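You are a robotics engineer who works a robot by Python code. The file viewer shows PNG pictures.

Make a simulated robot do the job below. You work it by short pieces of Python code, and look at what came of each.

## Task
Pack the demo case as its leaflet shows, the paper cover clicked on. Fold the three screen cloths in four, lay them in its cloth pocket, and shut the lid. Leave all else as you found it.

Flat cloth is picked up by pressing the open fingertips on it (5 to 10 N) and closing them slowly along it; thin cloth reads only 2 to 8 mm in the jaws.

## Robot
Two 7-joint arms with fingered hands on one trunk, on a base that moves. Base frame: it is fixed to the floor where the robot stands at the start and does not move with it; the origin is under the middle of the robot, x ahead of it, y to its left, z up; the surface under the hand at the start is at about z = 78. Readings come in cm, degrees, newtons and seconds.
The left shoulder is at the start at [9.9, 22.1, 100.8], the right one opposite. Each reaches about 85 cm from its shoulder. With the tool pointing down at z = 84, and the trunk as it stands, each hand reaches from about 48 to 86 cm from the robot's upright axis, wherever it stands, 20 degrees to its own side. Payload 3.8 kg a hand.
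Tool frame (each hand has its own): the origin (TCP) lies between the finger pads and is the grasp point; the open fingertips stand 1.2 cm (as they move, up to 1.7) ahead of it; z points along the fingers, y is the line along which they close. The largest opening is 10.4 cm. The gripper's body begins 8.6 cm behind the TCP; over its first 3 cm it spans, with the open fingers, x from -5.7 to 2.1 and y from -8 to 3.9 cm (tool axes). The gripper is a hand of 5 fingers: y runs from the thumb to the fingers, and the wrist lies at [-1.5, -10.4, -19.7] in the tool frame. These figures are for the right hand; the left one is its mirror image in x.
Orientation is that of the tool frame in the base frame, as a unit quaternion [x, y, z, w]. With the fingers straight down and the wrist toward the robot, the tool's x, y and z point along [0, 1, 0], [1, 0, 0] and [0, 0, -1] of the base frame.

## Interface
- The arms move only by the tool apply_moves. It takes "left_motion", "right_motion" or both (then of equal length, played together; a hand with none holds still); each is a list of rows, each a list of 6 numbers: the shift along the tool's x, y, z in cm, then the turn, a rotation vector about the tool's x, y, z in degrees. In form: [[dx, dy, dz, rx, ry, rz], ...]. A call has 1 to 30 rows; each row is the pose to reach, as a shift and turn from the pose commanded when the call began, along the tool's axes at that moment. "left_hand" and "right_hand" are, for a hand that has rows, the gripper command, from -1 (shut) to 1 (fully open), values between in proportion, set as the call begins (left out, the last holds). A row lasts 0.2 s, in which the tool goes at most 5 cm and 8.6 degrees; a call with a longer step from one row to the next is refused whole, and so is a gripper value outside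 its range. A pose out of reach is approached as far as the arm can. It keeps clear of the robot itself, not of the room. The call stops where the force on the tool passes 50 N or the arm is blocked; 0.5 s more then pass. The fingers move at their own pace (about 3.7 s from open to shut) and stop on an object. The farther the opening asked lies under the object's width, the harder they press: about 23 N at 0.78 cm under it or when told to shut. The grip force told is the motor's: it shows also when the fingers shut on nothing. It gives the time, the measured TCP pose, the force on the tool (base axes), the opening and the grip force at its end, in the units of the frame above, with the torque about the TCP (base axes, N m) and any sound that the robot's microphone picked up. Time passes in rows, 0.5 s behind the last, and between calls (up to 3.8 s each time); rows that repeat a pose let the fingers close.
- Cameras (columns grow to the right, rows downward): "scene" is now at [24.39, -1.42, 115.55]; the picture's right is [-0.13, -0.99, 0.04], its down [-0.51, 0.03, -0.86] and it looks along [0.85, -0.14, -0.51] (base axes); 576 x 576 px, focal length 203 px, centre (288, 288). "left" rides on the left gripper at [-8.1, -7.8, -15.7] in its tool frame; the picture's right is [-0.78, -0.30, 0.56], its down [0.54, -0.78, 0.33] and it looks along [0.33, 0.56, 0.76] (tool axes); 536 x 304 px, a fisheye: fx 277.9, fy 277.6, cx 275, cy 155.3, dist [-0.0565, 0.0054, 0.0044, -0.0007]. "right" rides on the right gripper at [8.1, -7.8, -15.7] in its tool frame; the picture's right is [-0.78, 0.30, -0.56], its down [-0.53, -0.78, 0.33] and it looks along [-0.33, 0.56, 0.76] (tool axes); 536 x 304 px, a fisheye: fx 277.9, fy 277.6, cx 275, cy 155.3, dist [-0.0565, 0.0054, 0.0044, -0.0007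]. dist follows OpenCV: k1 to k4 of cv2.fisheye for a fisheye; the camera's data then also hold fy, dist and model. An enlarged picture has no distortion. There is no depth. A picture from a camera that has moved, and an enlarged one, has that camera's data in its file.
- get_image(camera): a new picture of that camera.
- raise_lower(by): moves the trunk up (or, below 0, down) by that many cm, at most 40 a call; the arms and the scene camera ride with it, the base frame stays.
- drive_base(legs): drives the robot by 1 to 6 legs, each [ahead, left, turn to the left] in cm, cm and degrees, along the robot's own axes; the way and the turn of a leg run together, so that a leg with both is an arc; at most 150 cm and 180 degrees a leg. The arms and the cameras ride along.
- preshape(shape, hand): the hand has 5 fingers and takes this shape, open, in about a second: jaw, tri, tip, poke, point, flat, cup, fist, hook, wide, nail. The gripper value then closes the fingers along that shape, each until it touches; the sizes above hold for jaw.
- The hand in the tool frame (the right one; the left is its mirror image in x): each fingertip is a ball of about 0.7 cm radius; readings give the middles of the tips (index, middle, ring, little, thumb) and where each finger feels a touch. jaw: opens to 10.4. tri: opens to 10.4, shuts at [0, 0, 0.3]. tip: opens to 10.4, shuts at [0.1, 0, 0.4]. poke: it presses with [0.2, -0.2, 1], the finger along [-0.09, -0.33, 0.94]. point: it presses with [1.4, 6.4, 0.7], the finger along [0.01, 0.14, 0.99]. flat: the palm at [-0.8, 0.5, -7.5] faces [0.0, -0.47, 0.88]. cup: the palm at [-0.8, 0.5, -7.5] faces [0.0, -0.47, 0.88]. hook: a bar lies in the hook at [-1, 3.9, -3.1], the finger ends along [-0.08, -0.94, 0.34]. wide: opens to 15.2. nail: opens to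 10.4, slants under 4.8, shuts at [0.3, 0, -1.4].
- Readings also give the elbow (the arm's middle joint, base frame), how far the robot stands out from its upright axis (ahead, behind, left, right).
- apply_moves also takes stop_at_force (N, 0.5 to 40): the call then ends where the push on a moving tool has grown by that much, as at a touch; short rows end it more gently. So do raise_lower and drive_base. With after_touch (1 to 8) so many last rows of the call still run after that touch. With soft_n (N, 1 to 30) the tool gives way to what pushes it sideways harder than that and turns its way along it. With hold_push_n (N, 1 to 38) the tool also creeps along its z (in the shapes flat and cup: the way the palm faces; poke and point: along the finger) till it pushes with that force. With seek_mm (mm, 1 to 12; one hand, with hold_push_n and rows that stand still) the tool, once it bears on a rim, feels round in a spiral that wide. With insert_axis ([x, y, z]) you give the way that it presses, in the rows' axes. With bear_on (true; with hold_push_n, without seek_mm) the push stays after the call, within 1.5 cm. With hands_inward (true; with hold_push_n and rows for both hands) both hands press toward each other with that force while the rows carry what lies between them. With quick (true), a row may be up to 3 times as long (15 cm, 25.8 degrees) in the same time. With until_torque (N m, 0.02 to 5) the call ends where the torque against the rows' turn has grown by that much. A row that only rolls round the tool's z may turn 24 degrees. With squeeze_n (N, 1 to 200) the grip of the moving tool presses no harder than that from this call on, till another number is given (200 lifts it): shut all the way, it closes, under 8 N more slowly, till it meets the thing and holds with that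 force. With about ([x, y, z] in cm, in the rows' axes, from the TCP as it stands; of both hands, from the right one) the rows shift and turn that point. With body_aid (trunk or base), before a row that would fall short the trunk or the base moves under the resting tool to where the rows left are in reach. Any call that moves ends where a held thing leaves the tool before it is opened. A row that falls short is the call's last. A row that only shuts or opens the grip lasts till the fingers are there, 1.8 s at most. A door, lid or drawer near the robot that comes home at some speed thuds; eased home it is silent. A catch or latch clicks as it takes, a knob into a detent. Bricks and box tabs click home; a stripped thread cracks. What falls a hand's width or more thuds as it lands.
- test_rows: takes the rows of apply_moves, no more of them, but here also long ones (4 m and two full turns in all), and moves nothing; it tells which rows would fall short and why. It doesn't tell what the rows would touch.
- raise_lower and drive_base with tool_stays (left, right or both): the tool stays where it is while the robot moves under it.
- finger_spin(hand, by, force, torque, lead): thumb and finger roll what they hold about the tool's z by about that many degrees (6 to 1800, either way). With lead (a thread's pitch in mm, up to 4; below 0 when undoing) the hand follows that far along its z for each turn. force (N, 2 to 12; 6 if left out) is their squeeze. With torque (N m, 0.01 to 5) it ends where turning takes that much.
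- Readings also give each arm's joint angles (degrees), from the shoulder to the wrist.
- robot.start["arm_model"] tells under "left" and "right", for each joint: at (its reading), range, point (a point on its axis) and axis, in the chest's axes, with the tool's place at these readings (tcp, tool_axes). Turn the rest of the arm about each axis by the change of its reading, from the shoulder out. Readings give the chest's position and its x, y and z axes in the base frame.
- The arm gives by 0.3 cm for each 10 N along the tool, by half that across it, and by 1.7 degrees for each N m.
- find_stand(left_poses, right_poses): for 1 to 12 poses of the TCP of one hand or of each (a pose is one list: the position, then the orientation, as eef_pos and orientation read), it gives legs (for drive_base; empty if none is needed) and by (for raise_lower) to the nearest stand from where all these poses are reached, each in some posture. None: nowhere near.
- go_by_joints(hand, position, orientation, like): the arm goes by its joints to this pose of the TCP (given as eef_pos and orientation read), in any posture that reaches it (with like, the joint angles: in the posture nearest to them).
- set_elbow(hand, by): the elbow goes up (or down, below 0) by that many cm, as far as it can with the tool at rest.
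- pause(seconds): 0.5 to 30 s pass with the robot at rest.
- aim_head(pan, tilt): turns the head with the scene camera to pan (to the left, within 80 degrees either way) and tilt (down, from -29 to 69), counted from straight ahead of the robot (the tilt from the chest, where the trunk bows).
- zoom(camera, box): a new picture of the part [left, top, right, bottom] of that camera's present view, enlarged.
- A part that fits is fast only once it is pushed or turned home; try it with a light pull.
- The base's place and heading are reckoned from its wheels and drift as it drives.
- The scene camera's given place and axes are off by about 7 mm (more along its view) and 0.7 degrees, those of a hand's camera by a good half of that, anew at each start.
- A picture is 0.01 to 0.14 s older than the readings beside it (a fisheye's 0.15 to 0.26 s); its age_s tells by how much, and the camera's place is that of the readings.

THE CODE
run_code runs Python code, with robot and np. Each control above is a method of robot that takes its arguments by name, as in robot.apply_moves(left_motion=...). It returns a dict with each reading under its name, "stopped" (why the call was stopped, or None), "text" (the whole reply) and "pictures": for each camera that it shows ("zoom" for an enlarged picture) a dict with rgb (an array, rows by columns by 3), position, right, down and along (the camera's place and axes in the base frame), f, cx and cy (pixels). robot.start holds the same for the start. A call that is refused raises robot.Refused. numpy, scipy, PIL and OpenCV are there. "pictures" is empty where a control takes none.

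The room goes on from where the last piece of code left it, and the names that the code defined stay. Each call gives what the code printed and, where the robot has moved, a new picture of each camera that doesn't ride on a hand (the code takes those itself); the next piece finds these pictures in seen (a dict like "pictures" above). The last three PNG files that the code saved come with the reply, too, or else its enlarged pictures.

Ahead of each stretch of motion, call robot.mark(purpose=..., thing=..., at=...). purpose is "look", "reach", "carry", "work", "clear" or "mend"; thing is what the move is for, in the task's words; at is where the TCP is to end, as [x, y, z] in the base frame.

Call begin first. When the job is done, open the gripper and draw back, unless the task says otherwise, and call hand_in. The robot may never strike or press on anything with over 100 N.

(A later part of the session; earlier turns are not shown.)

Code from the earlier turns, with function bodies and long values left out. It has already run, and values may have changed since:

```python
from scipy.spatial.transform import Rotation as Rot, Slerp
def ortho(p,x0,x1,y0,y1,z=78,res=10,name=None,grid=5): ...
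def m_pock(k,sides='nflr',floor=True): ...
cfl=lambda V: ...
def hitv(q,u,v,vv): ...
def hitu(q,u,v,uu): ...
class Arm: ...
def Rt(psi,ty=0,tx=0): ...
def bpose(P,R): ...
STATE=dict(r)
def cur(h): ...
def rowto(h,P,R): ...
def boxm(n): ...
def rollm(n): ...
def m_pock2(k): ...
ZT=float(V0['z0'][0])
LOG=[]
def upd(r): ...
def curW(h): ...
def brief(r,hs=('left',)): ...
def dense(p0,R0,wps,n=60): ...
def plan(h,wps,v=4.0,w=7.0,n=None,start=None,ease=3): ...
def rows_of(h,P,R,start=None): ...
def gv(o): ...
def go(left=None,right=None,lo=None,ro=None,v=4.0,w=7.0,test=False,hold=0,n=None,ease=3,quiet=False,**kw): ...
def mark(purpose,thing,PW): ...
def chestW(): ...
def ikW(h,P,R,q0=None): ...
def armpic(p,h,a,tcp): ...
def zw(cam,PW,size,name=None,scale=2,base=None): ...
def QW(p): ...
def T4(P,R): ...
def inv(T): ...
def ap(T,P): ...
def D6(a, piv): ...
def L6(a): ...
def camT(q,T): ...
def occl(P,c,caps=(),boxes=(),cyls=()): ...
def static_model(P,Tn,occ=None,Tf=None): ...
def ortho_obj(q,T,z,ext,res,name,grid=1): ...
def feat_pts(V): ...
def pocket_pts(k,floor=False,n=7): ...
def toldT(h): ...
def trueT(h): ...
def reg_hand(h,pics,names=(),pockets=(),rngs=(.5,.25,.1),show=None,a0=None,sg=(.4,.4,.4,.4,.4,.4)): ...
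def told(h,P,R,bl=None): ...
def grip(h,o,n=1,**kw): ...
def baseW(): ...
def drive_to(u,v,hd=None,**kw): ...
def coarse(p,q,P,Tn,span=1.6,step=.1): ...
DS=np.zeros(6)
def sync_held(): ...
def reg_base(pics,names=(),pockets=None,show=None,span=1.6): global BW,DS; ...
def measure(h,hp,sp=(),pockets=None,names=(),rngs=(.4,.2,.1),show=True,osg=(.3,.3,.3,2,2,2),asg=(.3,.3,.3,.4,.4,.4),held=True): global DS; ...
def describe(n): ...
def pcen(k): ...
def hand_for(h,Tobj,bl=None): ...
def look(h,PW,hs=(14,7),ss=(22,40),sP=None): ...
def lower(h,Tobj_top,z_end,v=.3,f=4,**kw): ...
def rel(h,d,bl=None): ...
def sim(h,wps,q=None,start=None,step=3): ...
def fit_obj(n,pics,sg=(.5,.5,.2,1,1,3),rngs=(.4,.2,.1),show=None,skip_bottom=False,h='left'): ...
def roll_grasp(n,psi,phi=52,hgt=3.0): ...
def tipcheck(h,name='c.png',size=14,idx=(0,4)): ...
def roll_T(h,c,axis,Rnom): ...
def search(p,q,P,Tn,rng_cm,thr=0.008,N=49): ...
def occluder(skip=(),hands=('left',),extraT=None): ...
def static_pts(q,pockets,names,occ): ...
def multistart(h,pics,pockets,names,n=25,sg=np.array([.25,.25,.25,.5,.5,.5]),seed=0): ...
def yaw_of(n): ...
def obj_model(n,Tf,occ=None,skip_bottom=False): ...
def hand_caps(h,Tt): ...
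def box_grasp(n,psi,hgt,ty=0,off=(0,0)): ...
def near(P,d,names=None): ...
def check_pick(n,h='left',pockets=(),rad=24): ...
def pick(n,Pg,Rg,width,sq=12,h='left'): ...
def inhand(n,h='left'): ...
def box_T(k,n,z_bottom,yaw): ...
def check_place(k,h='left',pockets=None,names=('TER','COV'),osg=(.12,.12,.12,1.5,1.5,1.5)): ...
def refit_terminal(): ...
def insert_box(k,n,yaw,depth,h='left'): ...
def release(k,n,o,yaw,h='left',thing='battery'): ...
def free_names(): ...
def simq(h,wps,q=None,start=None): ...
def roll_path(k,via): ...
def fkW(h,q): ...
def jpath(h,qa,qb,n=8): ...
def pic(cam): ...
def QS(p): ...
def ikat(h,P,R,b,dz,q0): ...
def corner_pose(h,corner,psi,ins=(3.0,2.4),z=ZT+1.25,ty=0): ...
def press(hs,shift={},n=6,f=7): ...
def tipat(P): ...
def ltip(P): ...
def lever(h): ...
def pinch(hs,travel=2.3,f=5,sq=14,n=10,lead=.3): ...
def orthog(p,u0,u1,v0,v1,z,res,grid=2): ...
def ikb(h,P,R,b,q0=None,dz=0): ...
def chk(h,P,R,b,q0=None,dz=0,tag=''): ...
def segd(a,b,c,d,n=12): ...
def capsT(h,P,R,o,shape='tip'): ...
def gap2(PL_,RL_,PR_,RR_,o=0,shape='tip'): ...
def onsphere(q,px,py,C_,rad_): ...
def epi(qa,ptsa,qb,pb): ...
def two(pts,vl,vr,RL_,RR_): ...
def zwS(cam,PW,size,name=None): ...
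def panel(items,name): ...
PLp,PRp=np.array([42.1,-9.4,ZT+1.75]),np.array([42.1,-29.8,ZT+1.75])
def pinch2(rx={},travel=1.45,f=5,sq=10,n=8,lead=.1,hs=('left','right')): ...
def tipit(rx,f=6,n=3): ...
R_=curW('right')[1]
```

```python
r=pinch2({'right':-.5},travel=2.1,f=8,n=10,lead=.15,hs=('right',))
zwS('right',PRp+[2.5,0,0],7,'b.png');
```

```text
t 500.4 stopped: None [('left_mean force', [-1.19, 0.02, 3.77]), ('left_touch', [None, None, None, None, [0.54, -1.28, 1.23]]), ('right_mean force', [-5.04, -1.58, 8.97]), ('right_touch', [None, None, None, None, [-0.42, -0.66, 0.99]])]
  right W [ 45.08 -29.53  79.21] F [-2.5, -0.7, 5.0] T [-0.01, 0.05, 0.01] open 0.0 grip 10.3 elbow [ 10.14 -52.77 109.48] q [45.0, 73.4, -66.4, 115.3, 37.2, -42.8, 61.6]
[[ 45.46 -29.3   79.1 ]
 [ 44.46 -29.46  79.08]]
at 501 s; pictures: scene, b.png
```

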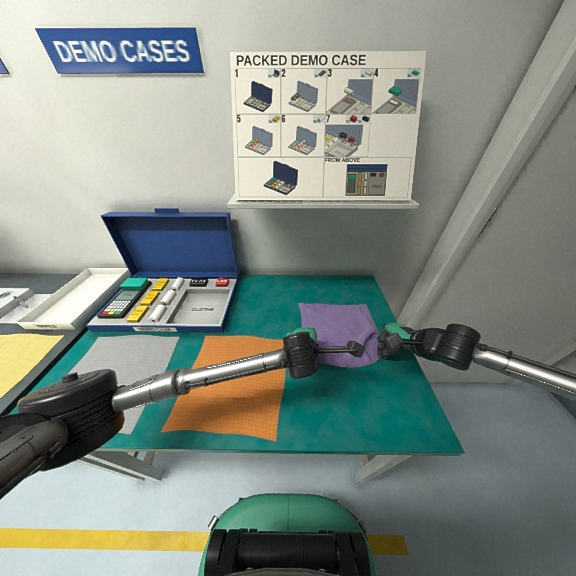

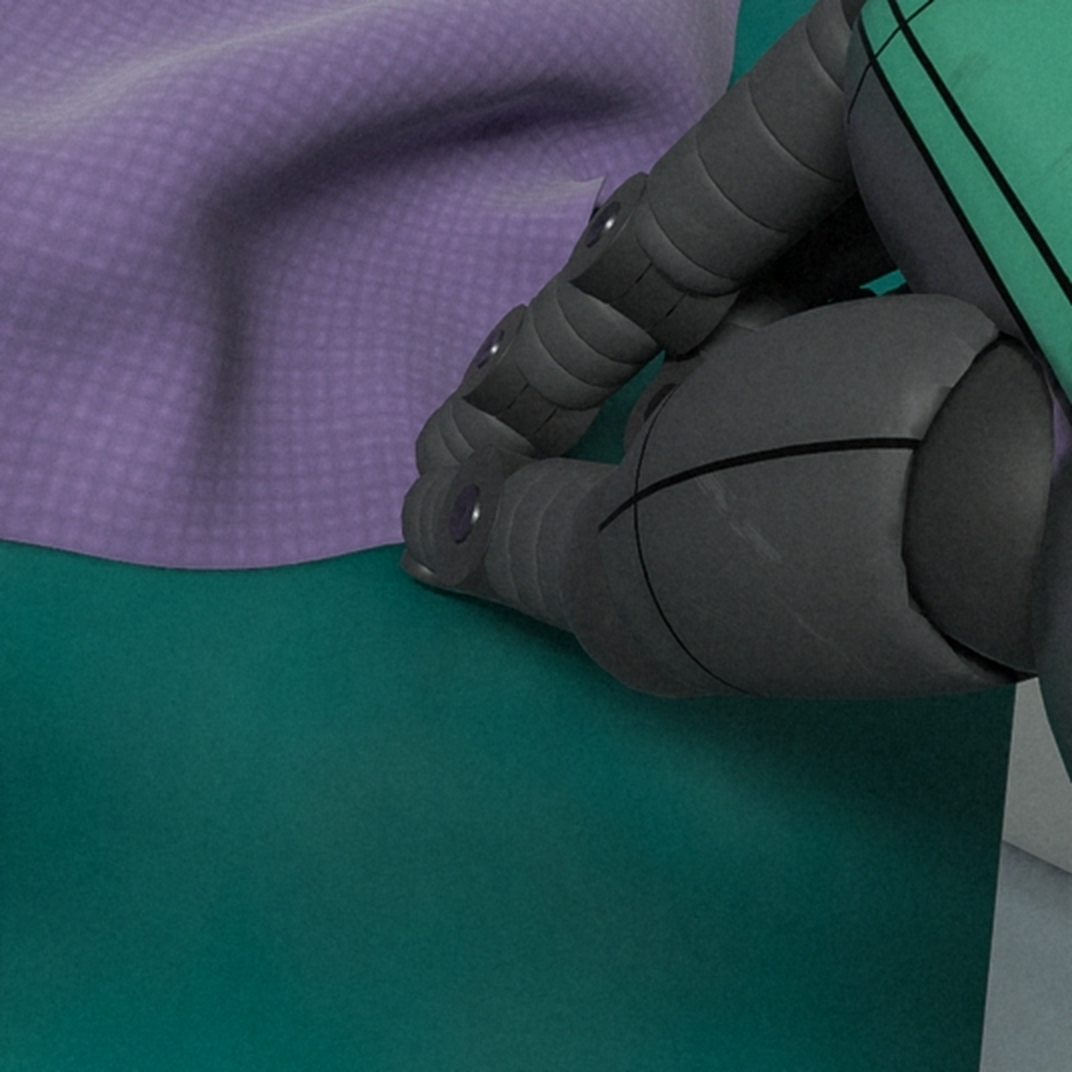

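```python
for i,l in enumerate(LOG):
    if not isinstance(l,dict) or 't' not in l or l['t']<215: continue
    for h in ('left','right'):
        F=l.get(h+'_force')
        if F is None or F[2]<2.0 or l[h+'_eef_pos'][2]>81: continue
        R=Rot.from_quat(l[h+'_orientation']).as_matrix();Ft=R.T@np.array(F);Tt_=R.T@np.array(l[h+'_ft_torque'])*100
        tp=np.array(l[h+'_fingertips'])
        print(i,l['t'],h[0],l[h+'_shape'],'z',l[h+'_eef_pos'][2],'o',l[h+'_opening'],'tx %.1f ty %.1f'%(np.degrees(np.arcsin(R[2,1])),np.degrees(np.arcsin(R[2,0]))),'F',Ft.round(1),'y %.1f'%((Tt_[0]+1.15*Ft[1])/Ft[2]),'tips',tp[[0,1,4]].round(2).tolist(),'touch',[x for x in (l.get(h+'_touch') or []) if x])
```

```text
93 229.7 l tri z 79.19 o 3.52 tx -0.1 ty 0.1 F [ 0.9 -0.5 -8.4] y -2.4 tips [[-0.78, 2.47, 0.35], [0.72, 2.47, 0.39], [0.1, -2.55, 0.27]] touch [[-0.29, -2.85, 1.23]]
93 229.7 r tri z 79.08 o 3.68 tx 0.2 ty -0.3 F [-1.  -0.4 -9.2] y -1.0 tips [[0.96, 2.51, 0.35], [-0.89, 2.48, 0.41], [-0.05, -2.61, 0.27]] touch [[0.32, -2.98, 1.2]]
94 231.2 l tri z 79.28 o 3.46 tx -2.5 ty -0.2 F [ 0.2 -0.1 -8.7] y 3.0 tips [[-0.88, 2.41, 0.44], [0.94, 2.42, 0.49], [0.02, -2.53, 0.3]] touch []
94 231.2 r tri z 79.21 o 3.48 tx -2.6 ty -0.1 F [ 0.3 -1.3 -9.5] y 2.4 tips [[0.8, 2.38, 0.4], [-0.89, 2.48, 0.41], [-0.05, -2.61, 0.27]] touch [[1.37, 2.51, 1.19]]
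95 232.3 l tri z 79.22 o 3.54 tx -1.0 ty 0.2 F [ 0.4 -0.1 -8. ] y 2.6 tips [[-0.89, 2.54, 0.32], [0.77, 2.48, 0.4], [0.02, -2.53, 0.3]] touch []
95 232.3 r tri z 79.13 o 3.54 tx -0.8 ty -0.0 F [ 0.  -1.4 -8.3] y 2.4 tips [[0.86, 2.47, 0.47], [-0.89, 2.48, 0.41], [-0.05, -2.61, 0.27]] touch []
96 235.9 l tri z 79.02 o 0.0 tx -1.0 ty 0.3 F [-0.2  3.4 -7.7] y 0.5 tips [[-0.79, 1.28, 0.08], [0.83, -0.06, 0.17], [-0.35, 0.31, 0.09]] touch []
96 235.9 r tri z 79.03 o 0.64 tx -0.8 ty -0.0 F [-0.3  3.  -8. ] y 0.7 tips [[0.94, 1.41, 0.42], [-0.91, 1.26, 0.39], [0.18, 0.5, -0.07]] touch []
97 237.8 r tri z 79.03 o 0.64 tx -0.8 ty -0.0 F [-0.5  2.8 -7.6] y 1.1 tips [[0.94, 1.41, 0.42], [-0.91, 1.26, 0.39], [0.18, 0.5, -0.07]] touch []
98 239.4 l tri z 79.16 o 4.28 tx -0.2 ty -0.1 F [  2.5  -0.8 -11.3] y 0.3 tips [[-0.92, 2.77, 0.45], [0.87, 2.81, 0.34], [-0.06, -2.87, 0.15]] touch []
98 239.4 r tri z 79.03 o 0.64 tx -0.8 ty -0.0 F [-0.8  3.6 -6.8] y 0.7 tips [[0.94, 1.41, 0.42], [-0.91, 1.26, 0.39], [0.07, 0.54, -0.07]] touch []
101 245.7 l tri z 79.17 o 5.0 tx 0.0 ty 0.2 F [ 1.6  0.6 -5.3] y 3.1 tips [[-0.9, 3.22, 0.48], [0.9, 3.21, 0.47], [0.02, -3.31, 0.34]] touch []
102 246.8 l tri z 79.18 o 4.98 tx 0.8 ty -0.0 F [ 0.4  0.7 -5.3] y -1.7 tips [[-0.9, 3.22, 0.48], [0.76, 3.15, 0.44], [0.02, -3.31, 0.34]] touch [[-0.33, -3.71, 1.22]]
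103 250.9 l tri z 79.19 o 0.0 tx 0.8 ty -0.0 F [ 1.  -1.6 -8.1] y -0.6 tips [[-0.86, 0.14, 0.45], [0.9, -0.28, 0.17], [-0.01, -0.26, 0.36]] touch []
113 274.6 l tri z 79.03 o 5.04 tx 1.0 ty -0.1 F [-0.3 -0.3 -6.3] y -3.7 tips [[-0.92, 3.13, 0.4], [0.95, 3.15, 0.4], [-0.05, -3.37, 0.27]] touch [[-0.42, -3.76, 1.23]]
114 275.3 l tri z 79.02 o 5.0 tx 0.6 ty -0.2 F [ 0.5  0.5 -4.4] y 0.7 tips [[-0.92, 3.13, 0.4], [0.95, 3.15, 0.4], [-0.05, -3.37, 0.27]] touch [[-0.24, -3.71, 1.21]]
115 279.0 l tri z 79.14 o 0.0 tx 0.5 ty -0.1 F [-0.4  0.1 -5.9] y -0.2 tips [[-0.9, -0.14, 0.28], [0.93, -0.15, 0.41], [0.07, -0.82, 0.24]] touch []
116 286.6 l tri z 79.05 o 4.92 tx 0.4 ty -0.2 F [ 0.2  1.1 -4.3] y 4.0 tips [[-0.94, 3.1, 0.39], [0.83, 3.21, 0.38], [0.03, -3.28, 0.32]] touch []
122 297.6 l tri z 78.98 o 4.14 tx 0.8 ty -0.2 F [-0.6 -0.9 -6.6] y -0.4 tips [[-0.91, 2.55, 0.38], [0.83, 2.69, 0.5], [-0.05, -2.74, 0.26]] touch [[-0.33, -3.12, 1.12]]
123 300.1 l tri z 78.98 o 0.0 tx 0.7 ty -0.2 F [-0.3 -1.8 -4.1] y -0.7 tips [[-0.97, -0.1, 0.38], [0.85, -0.1, 0.18], [0.02, -1.3, 0.13]] touch []
132 319.4 l tri z 79.07 o 3.08 tx 2.2 ty 0.0 F [-0.4 -0.3 -4.7] y -2.2 tips [[-0.87, 2.2, 0.41], [0.95, 2.21, 0.42], [-0.05, -2.4, 0.31]] touch [[-0.43, -2.72, 1.23]]
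133 321.5 l tri z 79.18 o 0.0 tx 2.2 ty 0.0 F [ 0.  -2.1 -5.2] y 0.1 tips [[-0.9, 0.03, 0.33], [0.76, 0.23, 0.45], [0.19, -1.21, 0.38]] touch []
147 354.9 l tip z 79.67 o 2.46 tx 0.9 ty 14.0 F [-0.2 -1.  -4.6] y -1.4 tips [[-0.07, 1.99, 0.34], [0.92, -0.36, -4.71], [0.0, -2.1, 0.35]] touch [[-0.4, -2.55, 1.21]]
148 356.9 l tip z 79.66 o 0.0 tx 0.9 ty 14.1 F [ 0.8 -1.4 -4.3] y -0.3 tips [[-0.18, 0.37, 0.48], [0.87, -0.4, -5.42], [0.11, -0.87, 0.47]] touch [[-0.11, -1.32, 1.34]]
170 470.8 l tip z 79.1 o 2.42 tx 0.8 ty -7.9 F [ 0.2  0.1 -3.9] y -0.8 tips [[-0.04, 1.87, 0.39], [0.96, -0.39, -4.71], [0.05, -1.89, 0.35]] touch [[0.62, -2.1, 1.1]]
170 470.8 r tip z 79.14 o 2.26 tx 0.8 ty 7.9 F [ 0.2 -0.5 -4.9] y -2.2 tips [[0.0, 1.89, 0.36], [-1.02, -0.4, -4.71], [-0.04, -2.11, 0.3]] touch [[-0.59, -2.19, 1.1]]
171 472.9 l tip z 79.23 o 0.0 tx 0.8 ty -8.0 F [-0.2 -2.  -4.9] y -0.8 tips [[-0.31, 0.39, 0.38], [0.91, -0.34, -5.0], [0.09, -0.97, 0.43]] touch [[0.55, -1.34, 1.21]]
171 472.9 r tip z 79.15 o 0.0 tx -0.7 ty 7.9 F [ 1.  -2.5 -3.6] y -0.5 tips [[0.12, -0.12, 0.34], [-0.92, -0.35, -5.4], [-0.12, -0.98, 0.4]] touch []
172 476.7 l tip z 79.23 o 0.0 tx 0.9 ty -7.9 F [ 0.6 -2.8 -5.5] y -0.4 tips [[-0.39, 0.29, 0.36], [0.93, -0.21, -5.84], [0.09, -0.97, 0.43]] touch [[0.57, -1.24, 1.16]]
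173 482.0 l tip z 79.23 o 0.0 tx 0.9 ty -7.9 F [ 0.6 -2.7 -5.6] y -0.4 tips [[-0.39, 0.29, 0.36], [0.93, -0.21, -5.84], [0.09, -0.97, 0.43]] touch [[0.6, -1.34, 1.21]]
174 483.2 l tip z 79.23 o 0.0 tx 1.0 ty -7.8 F [ 0.1 -1.9 -5.1] y -0.3 tips [[-0.39, 0.29, 0.36], [0.93, -0.21, -5.84], [0.09, -0.97, 0.43]] touch [[0.56, -1.36, 1.19]]
174 483.2 r tip z 79.16 o 3.48 tx 1.0 ty 7.8 F [ 0.3 -0.4 -7.6] y -3.1 tips [[-0.02, 2.5, 0.41], [-0.88, -0.4, -4.66], [-0.04, -2.56, 0.2]] touch [[-0.63, -2.76, 1.16]]
175 488.5 l tip z 79.23 o 0.0 tx 1.0 ty -7.8 F [ 0.3 -2.  -4.8] y -0.6 tips [[-0.39, 0.29, 0.36], [0.93, -0.21, -5.84], [0.09, -0.97, 0.43]] touch [[0.58, -1.26, 1.17]]
175 488.5 r tip z 79.15 o 3.42 tx -0.7 ty 8.1 F [-0.2 -0.2 -5.1] y 3.0 tips [[0.0, 2.43, 0.37], [-0.88, -0.4, -4.66], [0.07, -2.55, 0.32]] touch []
176 493.8 l tip z 79.23 o 0.0 tx 1.0 ty -7.8 F [ 0.  -1.7 -4.6] y -0.2 tips [[-0.39, 0.29, 0.36], [0.93, -0.21, -5.84], [0.03, -0.99, 0.53]] touch [[0.55, -1.32, 1.25]]
176 493.8 r tip z 79.13 o 3.56 tx 0.1 ty 8.0 F [ 0.5 -1.3 -7.7] y 1.5 tips [[-0.03, 2.57, 0.39], [-0.88, -0.4, -4.66], [0.06, -2.7, 0.31]] touch [[-0.64, -2.9, 1.11]]
177 500.4 l tip z 79.23 o 0.0 tx 1.1 ty -7.9 F [-0.  -1.5 -5. ] y -0.1 tips [[-0.39, 0.29, 0.36], [0.93, -0.21, -5.84], [0.03, -0.99, 0.53]] touch [[0.54, -1.28, 1.23]]
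177 500.4 r tip z 79.21 o 0.0 tx 0.2 ty 8.2 F [ 0.7 -2.6 -5. ] y -0.4 tips [[0.16, 0.28, 0.44], [-0.88, -0.4, -4.66], [0.01, -0.72, 0.43]] touch [[-0.42, -0.66, 0.99]]
at 501 s; pictures: none, as the robot has not moved
```

```python
mark('mend','purple screen cloth',[44.6,-29.7,80.6])
wr=[rel('right',[0,0,1.2],.4),told('right',[44.6,-29.7,80.8],Rt(0,8,-4))];wl=[rel('left',[0,0,.9])]
r=go(left=wl,right=wr,v=1.2,ro=4.2,ease=0,hold=4)
zr=QS(zwS('right',[46,-28.5,78.3],14,'b.png'));ortho(zr,39,55,-36,-20,78.25,60,'a.png',1)
print(ap(trueT('right'),np.array(STATE['right_fingertips']))[[0,4]],STATE['right_fingertips'])
qs=QS(zw('scene',[24,-20,78],34));ortho(qs,20,28,-40,0,78.07,28,'c.png',1)
```

```text
t 502.7 stopped: None [('left_mean force', [-0.29, 0.24, -0.1]), ('right_mean force', [0.05, -0.14, -0.1])]
  left W [43.47 -9.52 79.94] F [-0.2, 0.2, -0.2] T [-0.04, -0.04, 0.0] open 0.0 grip 4.6 elbow [23.39 26.27 98.2 ] q [53.1, 20.7, -77.6, 104.7, 13.8, -80.1, 82.0]
  right W [ 44.66 -29.75  80.18] F [0.1, -0.1, -0.3] T [0.04, 0.0, 0.02] open 4.08 grip 0.0 elbow [ 10.3  -52.9  109.99] q [47.4, 74.0, -65.9, 115.5, 45.3, -46.2, 56.2]
[[ 47.56 -29.68  79.88]
 [ 41.82 -29.75  80.38]] [[-0.01, 2.84, 0.42], [-0.9, -0.37, -4.87], [-2.51, -0.75, -5.54], [-3.67, -0.83, -6.23], [-0.02, -2.92, 0.29]]
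at 503 s; pictures: scene, b.png, a.png, c.png
```

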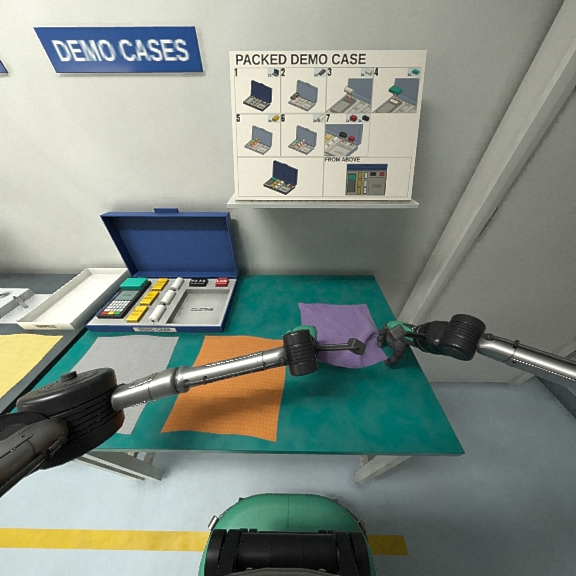

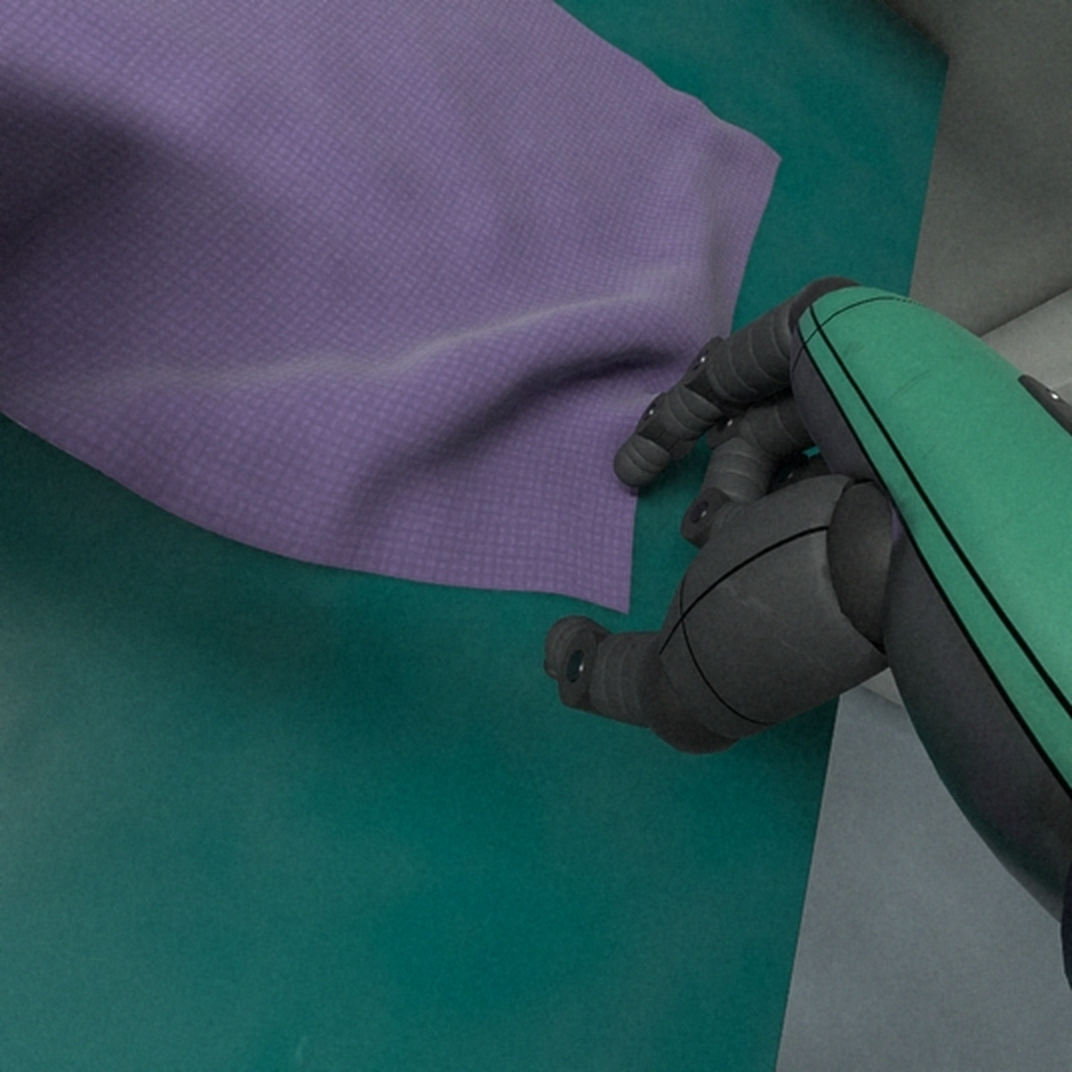

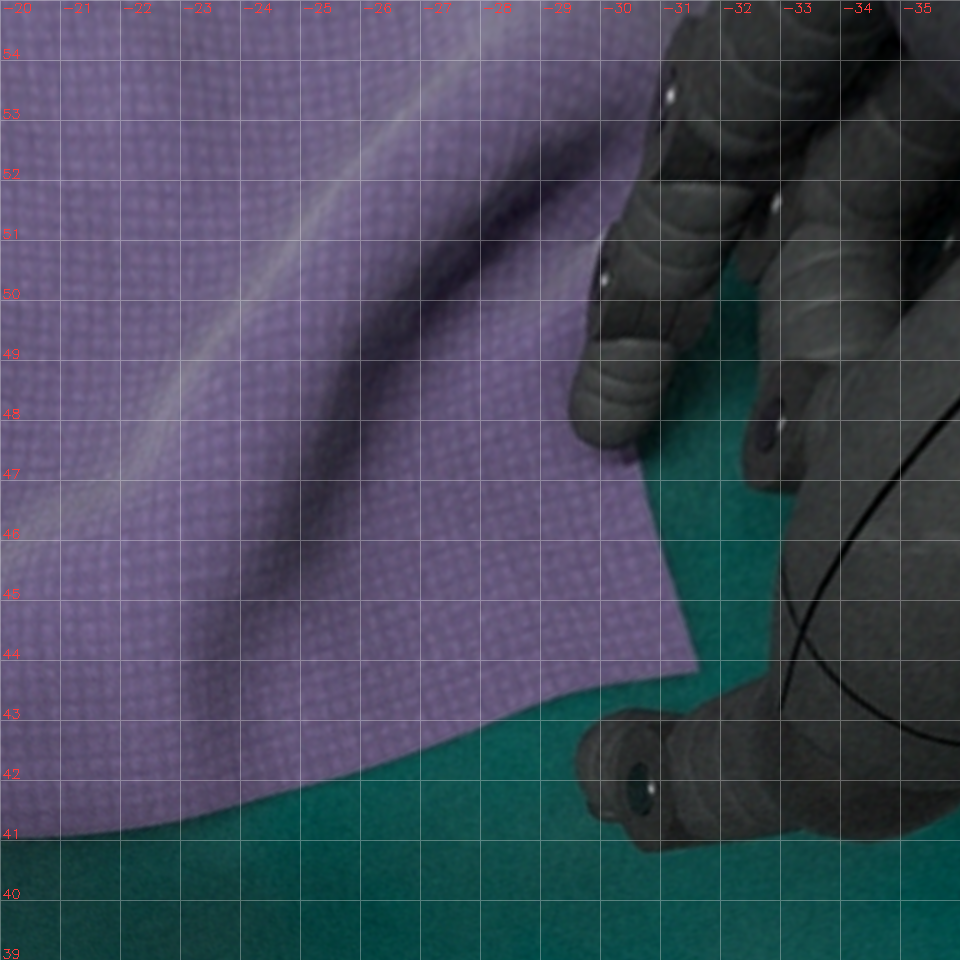

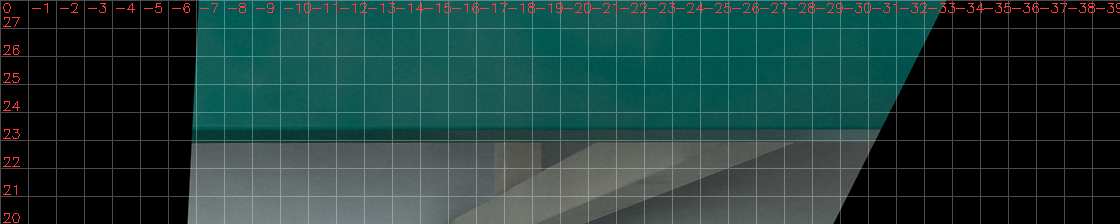

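```python
r=go(right=[told('right',[43.25,-28.9,80.05],Rt(0,8,-4))],v=1.2,ease=0,quiet=True)
r=press(('right',),n=3,f=3)
p_,R_=curW('right')
r=upd(robot.apply_moves(right_motion=rows_of('right',[p_+np.array([-2.1,-.8,0])*k/3 for k in(1,2,3)],[R_]*3),hold_push_n=3));brief(r,('right',))
zr=QS(zwS('right',[44,-28.5,78.3],14));ortho(zr,37,53,-36,-20,78.25,60,'a.png',1)
print(ap(trueT('right'),np.array(STATE['right_fingertips']))[[0,4]])
for ub in(-17,-20):
    chk('right',[21.5,-29.7,78.2],Rt(0,8,30),(ub,-3.3));chk('left',[22.5,-9.5,80],Rt(0,-8,1),(ub,-3.3));chk('left',[42.5,-9,80],Rt(0,-8,1),(ub,-3.3))
```

```text
t 504.6 stopped: None [('left_mean force', [-0.25, 0.2, -0.13]), ('right_mean force', [0.05, -0.03, 0.02])]
  right W [ 43.1  -28.88  79.35] F [0.0, -0.3, 0.4] T [0.06, -0.01, 0.03] open 4.08 grip 0.0 elbow [  9.96 -52.94 109.78] q [45.6, 74.2, -66.4, 118.1, 41.6, -47.1, 59.6]
t 505.6 stopped: None []
  right W [ 41.13 -29.63  79.29] F [1.7, 0.6, 2.6] T [0.08, -0.1, 0.04] open 4.44 grip 0.1 elbow [  8.51 -53.66 111.09] q [43.4, 78.3, -66.6, 121.5, 39.5, -44.8, 62.0]
[[ 44.11 -29.62  79.06]
 [ 38.3  -29.64  79.49]]
 r [ 21.5 -29.7  78.2] [  6.  82. -59. 129. -50. -51. 127.] err 0.01 m 15 elb [-11. -54. 111.] wr [  3. -33.  90.] d 32
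 l [22.5 -9.5 80. ] [ 41.  21. -74. 114.   4. -87.  80.] err 0.01 m 28 elb [ 4. 26. 95.] wr [12. -5. 99.] d 39
 l [42.5 -9.  80. ] [ 61.  11. -71.  73.  24. -64.  67.] err 0.00 m 34 elb [ 12.  21. 101.] wr [32. -5. 99.] d 53
 r [ 21.5 -29.7  78.2] [  5.  78. -53. 126. -46. -47. 122.] err 0.01 m 18 elb [-14. -54. 109.] wr [  3. -33.  90.] d 34
 l [22.5 -9.5 80. ] [ 46.  21. -74. 110.   8. -84.  80.] err 0.01 m 31 elb [ 3. 26. 96.] wr [12. -5. 99.] d 41
 l [42.5 -9.  80. ] [ 64.   7. -72.  64.  27. -60.  64.] err 0.00 m 30 elb [ 10.  19. 102.] wr [32. -5. 99.] d 56
at 506 s; pictures: scene, a.png
```

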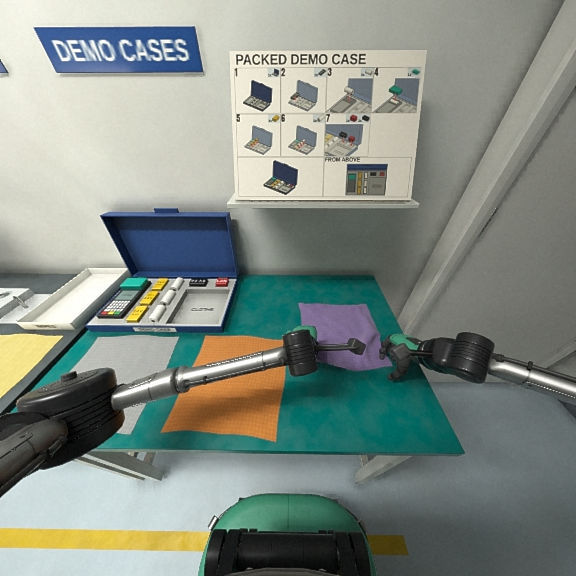

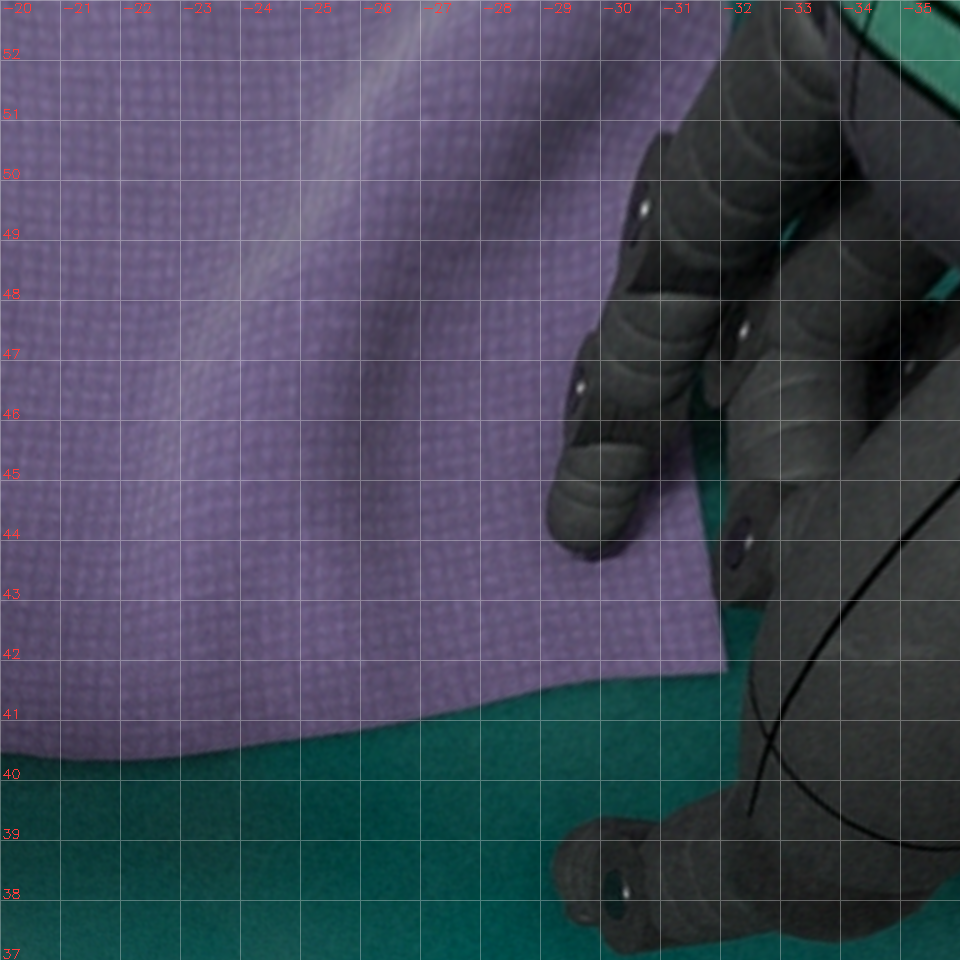

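```python
mark('mend','purple screen cloth',[21.6,-29.6,79.3])
r=upd(robot.apply_moves(right_motion=[[0]*6]*2,hold_push_n=4,bear_on=True))
b_=baseW();r=drive_to(b_[0]-19.5,b_[1]);brief(r,('left','right'))
p1=zw('scene',[63,38,81],40);p2=zw('scene',[62,28,80],24)
reg_base([p1,p2],names=['TER','B1','B2','rC'],pockets=['C'],span=1.6)
print(DS,ap(trueT('right'),np.array(STATE['right_fingertips']))[[0,4]],curW('left')[0])
zr=QS(zwS('right',[24,-28.5,78.3],14));ortho(zr,17,33,-36,-20,78.1,60,'a.png',1)
z1=zw('scene',[35,-19,79],44,'b.png')
```

```text
drove None 508.5 [-20.75  -3.88  -0.18]
t 508.5 stopped: None []
  left W [24.36 -9.67 79.96] F [-0.4, 0.2, 0.0] T [-0.04, -0.05, 0.0] open 0.0 grip 4.5 elbow [ 4.28 26.09 98.2 ] q [53.1, 20.7, -77.6, 104.6, 13.8, -80.1, 82.0]
  right W [ 21.84 -29.76  79.25] F [-3.6, -1.4, 5.8] T [0.04, -0.09, 0.02] open 3.9 grip 0.1 elbow [-10.67 -53.8  111.21] q [43.3, 78.4, -66.6, 121.7, 39.5, -44.9, 62.1]
s [ 0.02  0.1   0.03 -0.1  -0.06 -0.04] +- [0.06 0.07 0.05 0.03 0.03 0.04]
[('C', 34, 48, 0.013), ('TER', 63, 104, 0.012), ('B1', 38, 38, 0.021), ('B2', 36, 37, 0.015), ('rC', 23, 23, 0.022), ('C', 47, 48, 0.007), ('rC', 2, 23, 0.021)]
BW [ 0.27 -0.24 16.23] base [-20.73  -3.77  -0.23]
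[ 0.    0.    0.03 -0.1  -0.06 -0.  ] [[ 24.42 -29.61  78.94]
 [ 19.   -29.68  79.46]] [24.37 -9.6  79.96]
at 508 s; pictures: scene, a.png, b.png
```

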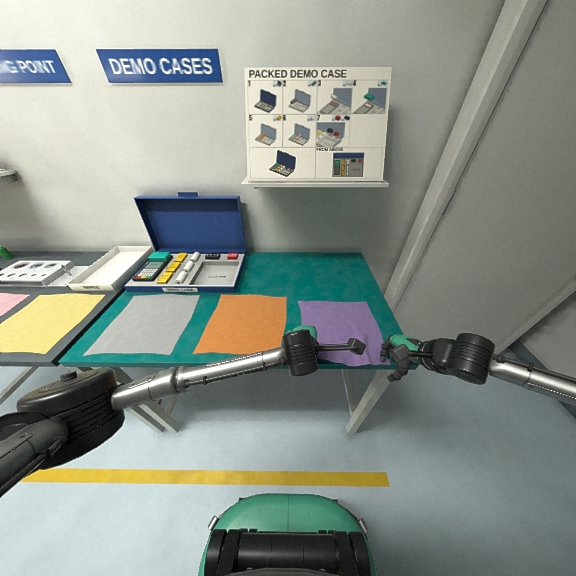

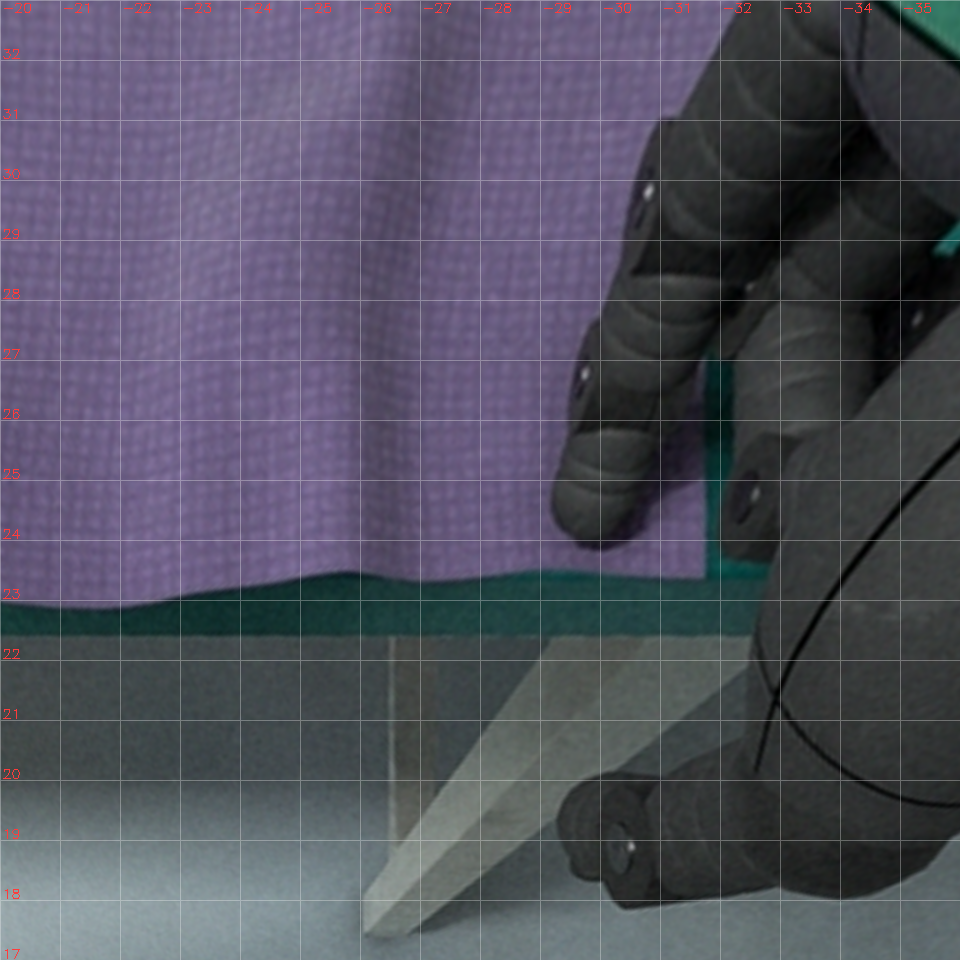

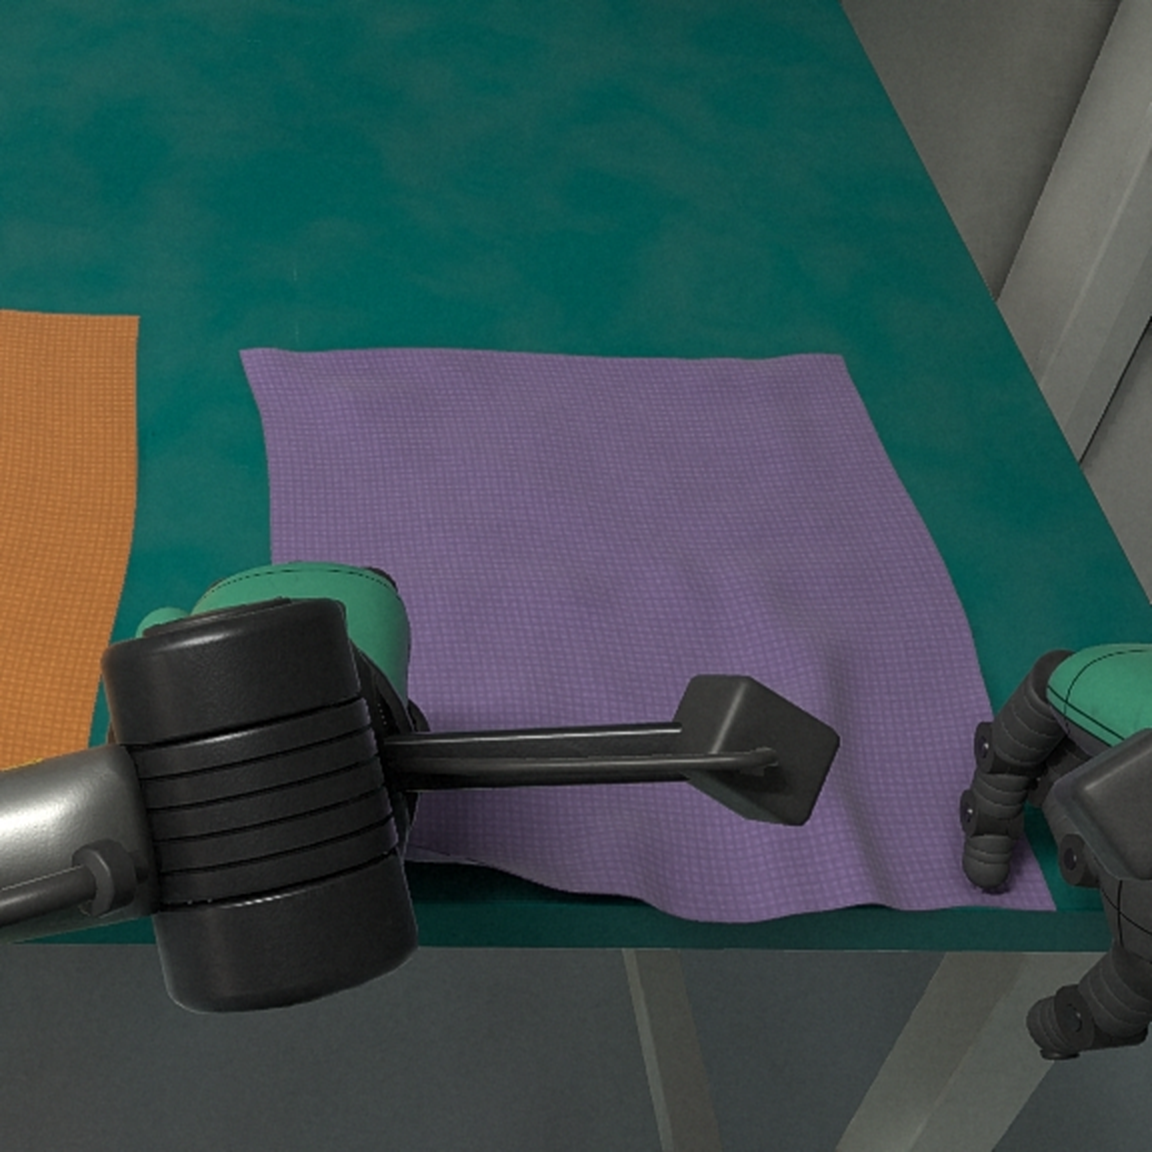

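```python
mark('mend','purple screen cloth',[20.9,-29.6,79.3])
R4=Rt(0,8,-4)
r=go(right=[rel('right',[.1,0,.9],.4),told('right',[23.7,-29.65,80.3],R4,.4),told('right',[23.7,-29.65,79.85],R4)],left=[rel('left',[-1.3,0,.3])],v=1.2,ease=0,quiet=True)
r=press(('right',),n=3,f=3.5)
p_,R_=curW('right')
r=upd(robot.apply_moves(right_motion=rows_of('right',[p_+np.array([-2.85,0,0])*k/5 for k in range(1,6)],[R_]*5),hold_push_n=3));brief(r,('right',))
zr=QS(zwS('right',[24,-28.5,78.3],12,'b.png'));ortho(zr,17,29,-36,-24,78.1,70,'a.png',1)
print(ap(trueT('right'),np.array(STATE['right_fingertips']))[[0,4]])
```

```text
t 510.7 stopped: None [('left_mean force', [0.03, 0.21, -0.02]), ('right_mean force', [0.24, -0.09, 1.86])]
  right W [ 23.66 -29.61  79.3 ] F [0.6, -0.1, 4.1] T [0.05, -0.12, 0.01] open 4.4 grip 0.1 elbow [ -9.75 -53.27 110.31] q [44.4, 75.8, -65.8, 118.3, 42.1, -45.1, 59.2]
t 512.1 stopped: None []
  right W [ 20.85 -29.58  79.27] F [1.3, -0.1, 1.7] T [0.04, -0.08, 0.01] open 4.26 grip 0.0 elbow [-11.3  -53.94 111.59] q [41.7, 80.0, -66.2, 123.6, 38.5, -44.1, 63.7]
[[ 23.62 -29.54  79.01]
 [ 18.01 -29.58  79.48]]
at 512 s; pictures: scene, b.png, a.png
```

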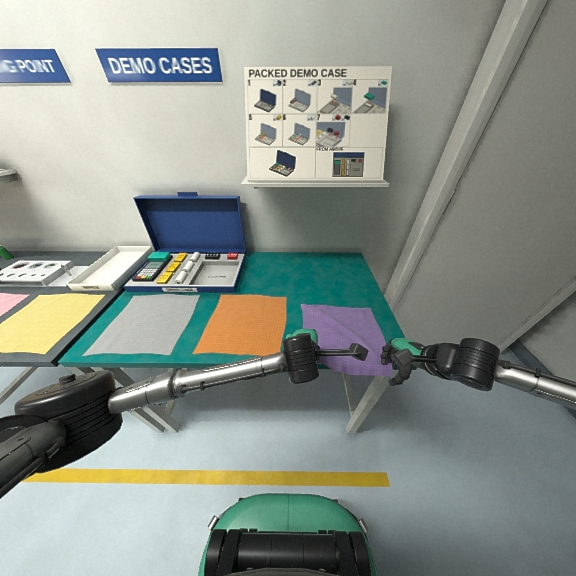

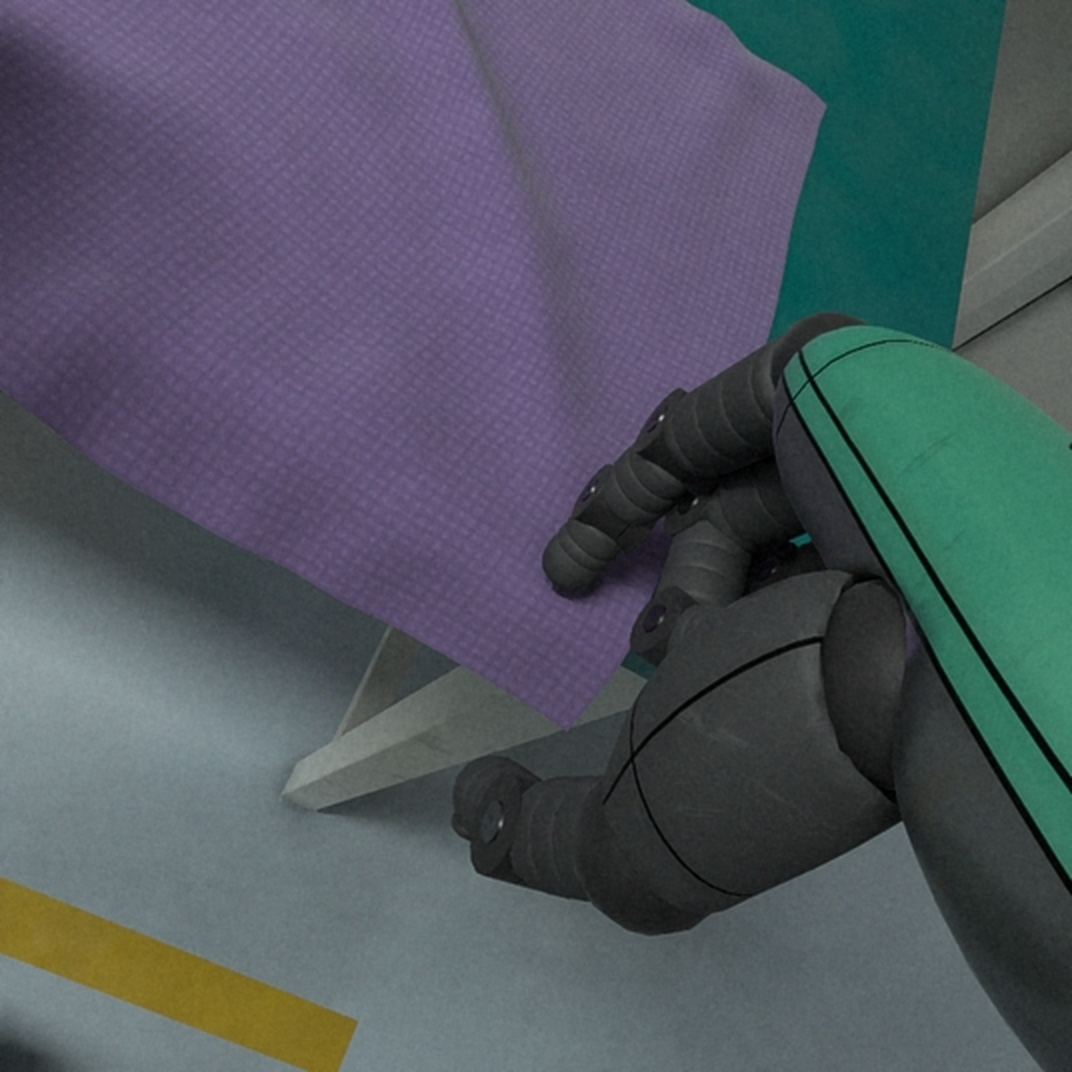

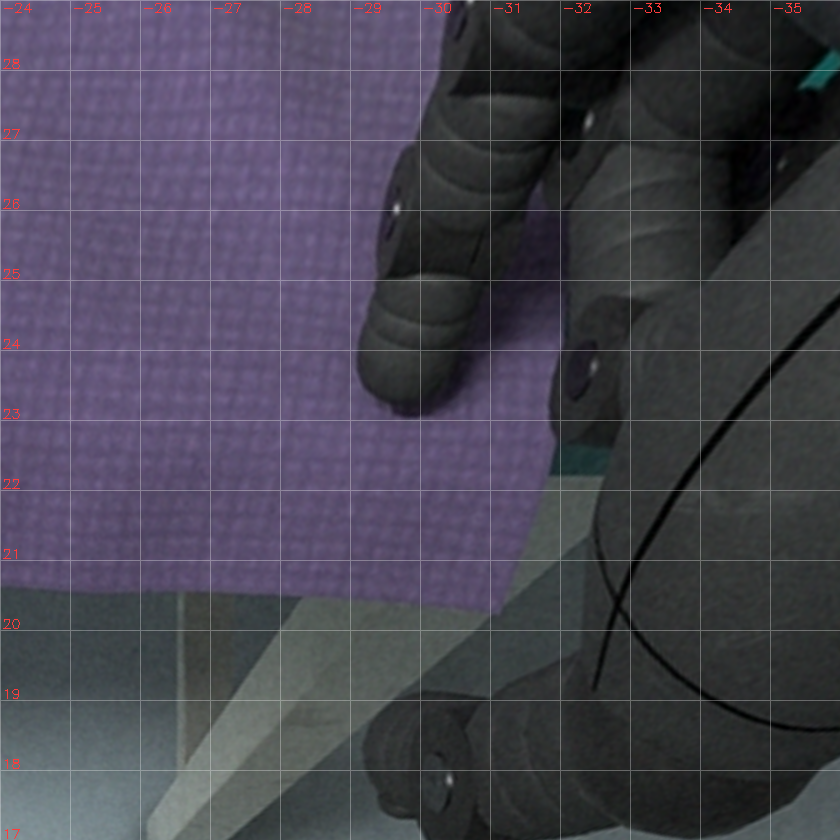

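```python
z1=zw('scene',[22,-28,78],12,'a.png');z2=zwS('left',[22,-28,78],14,'b.png')
```

```text
at 512 s; pictures: a.png, b.png
```

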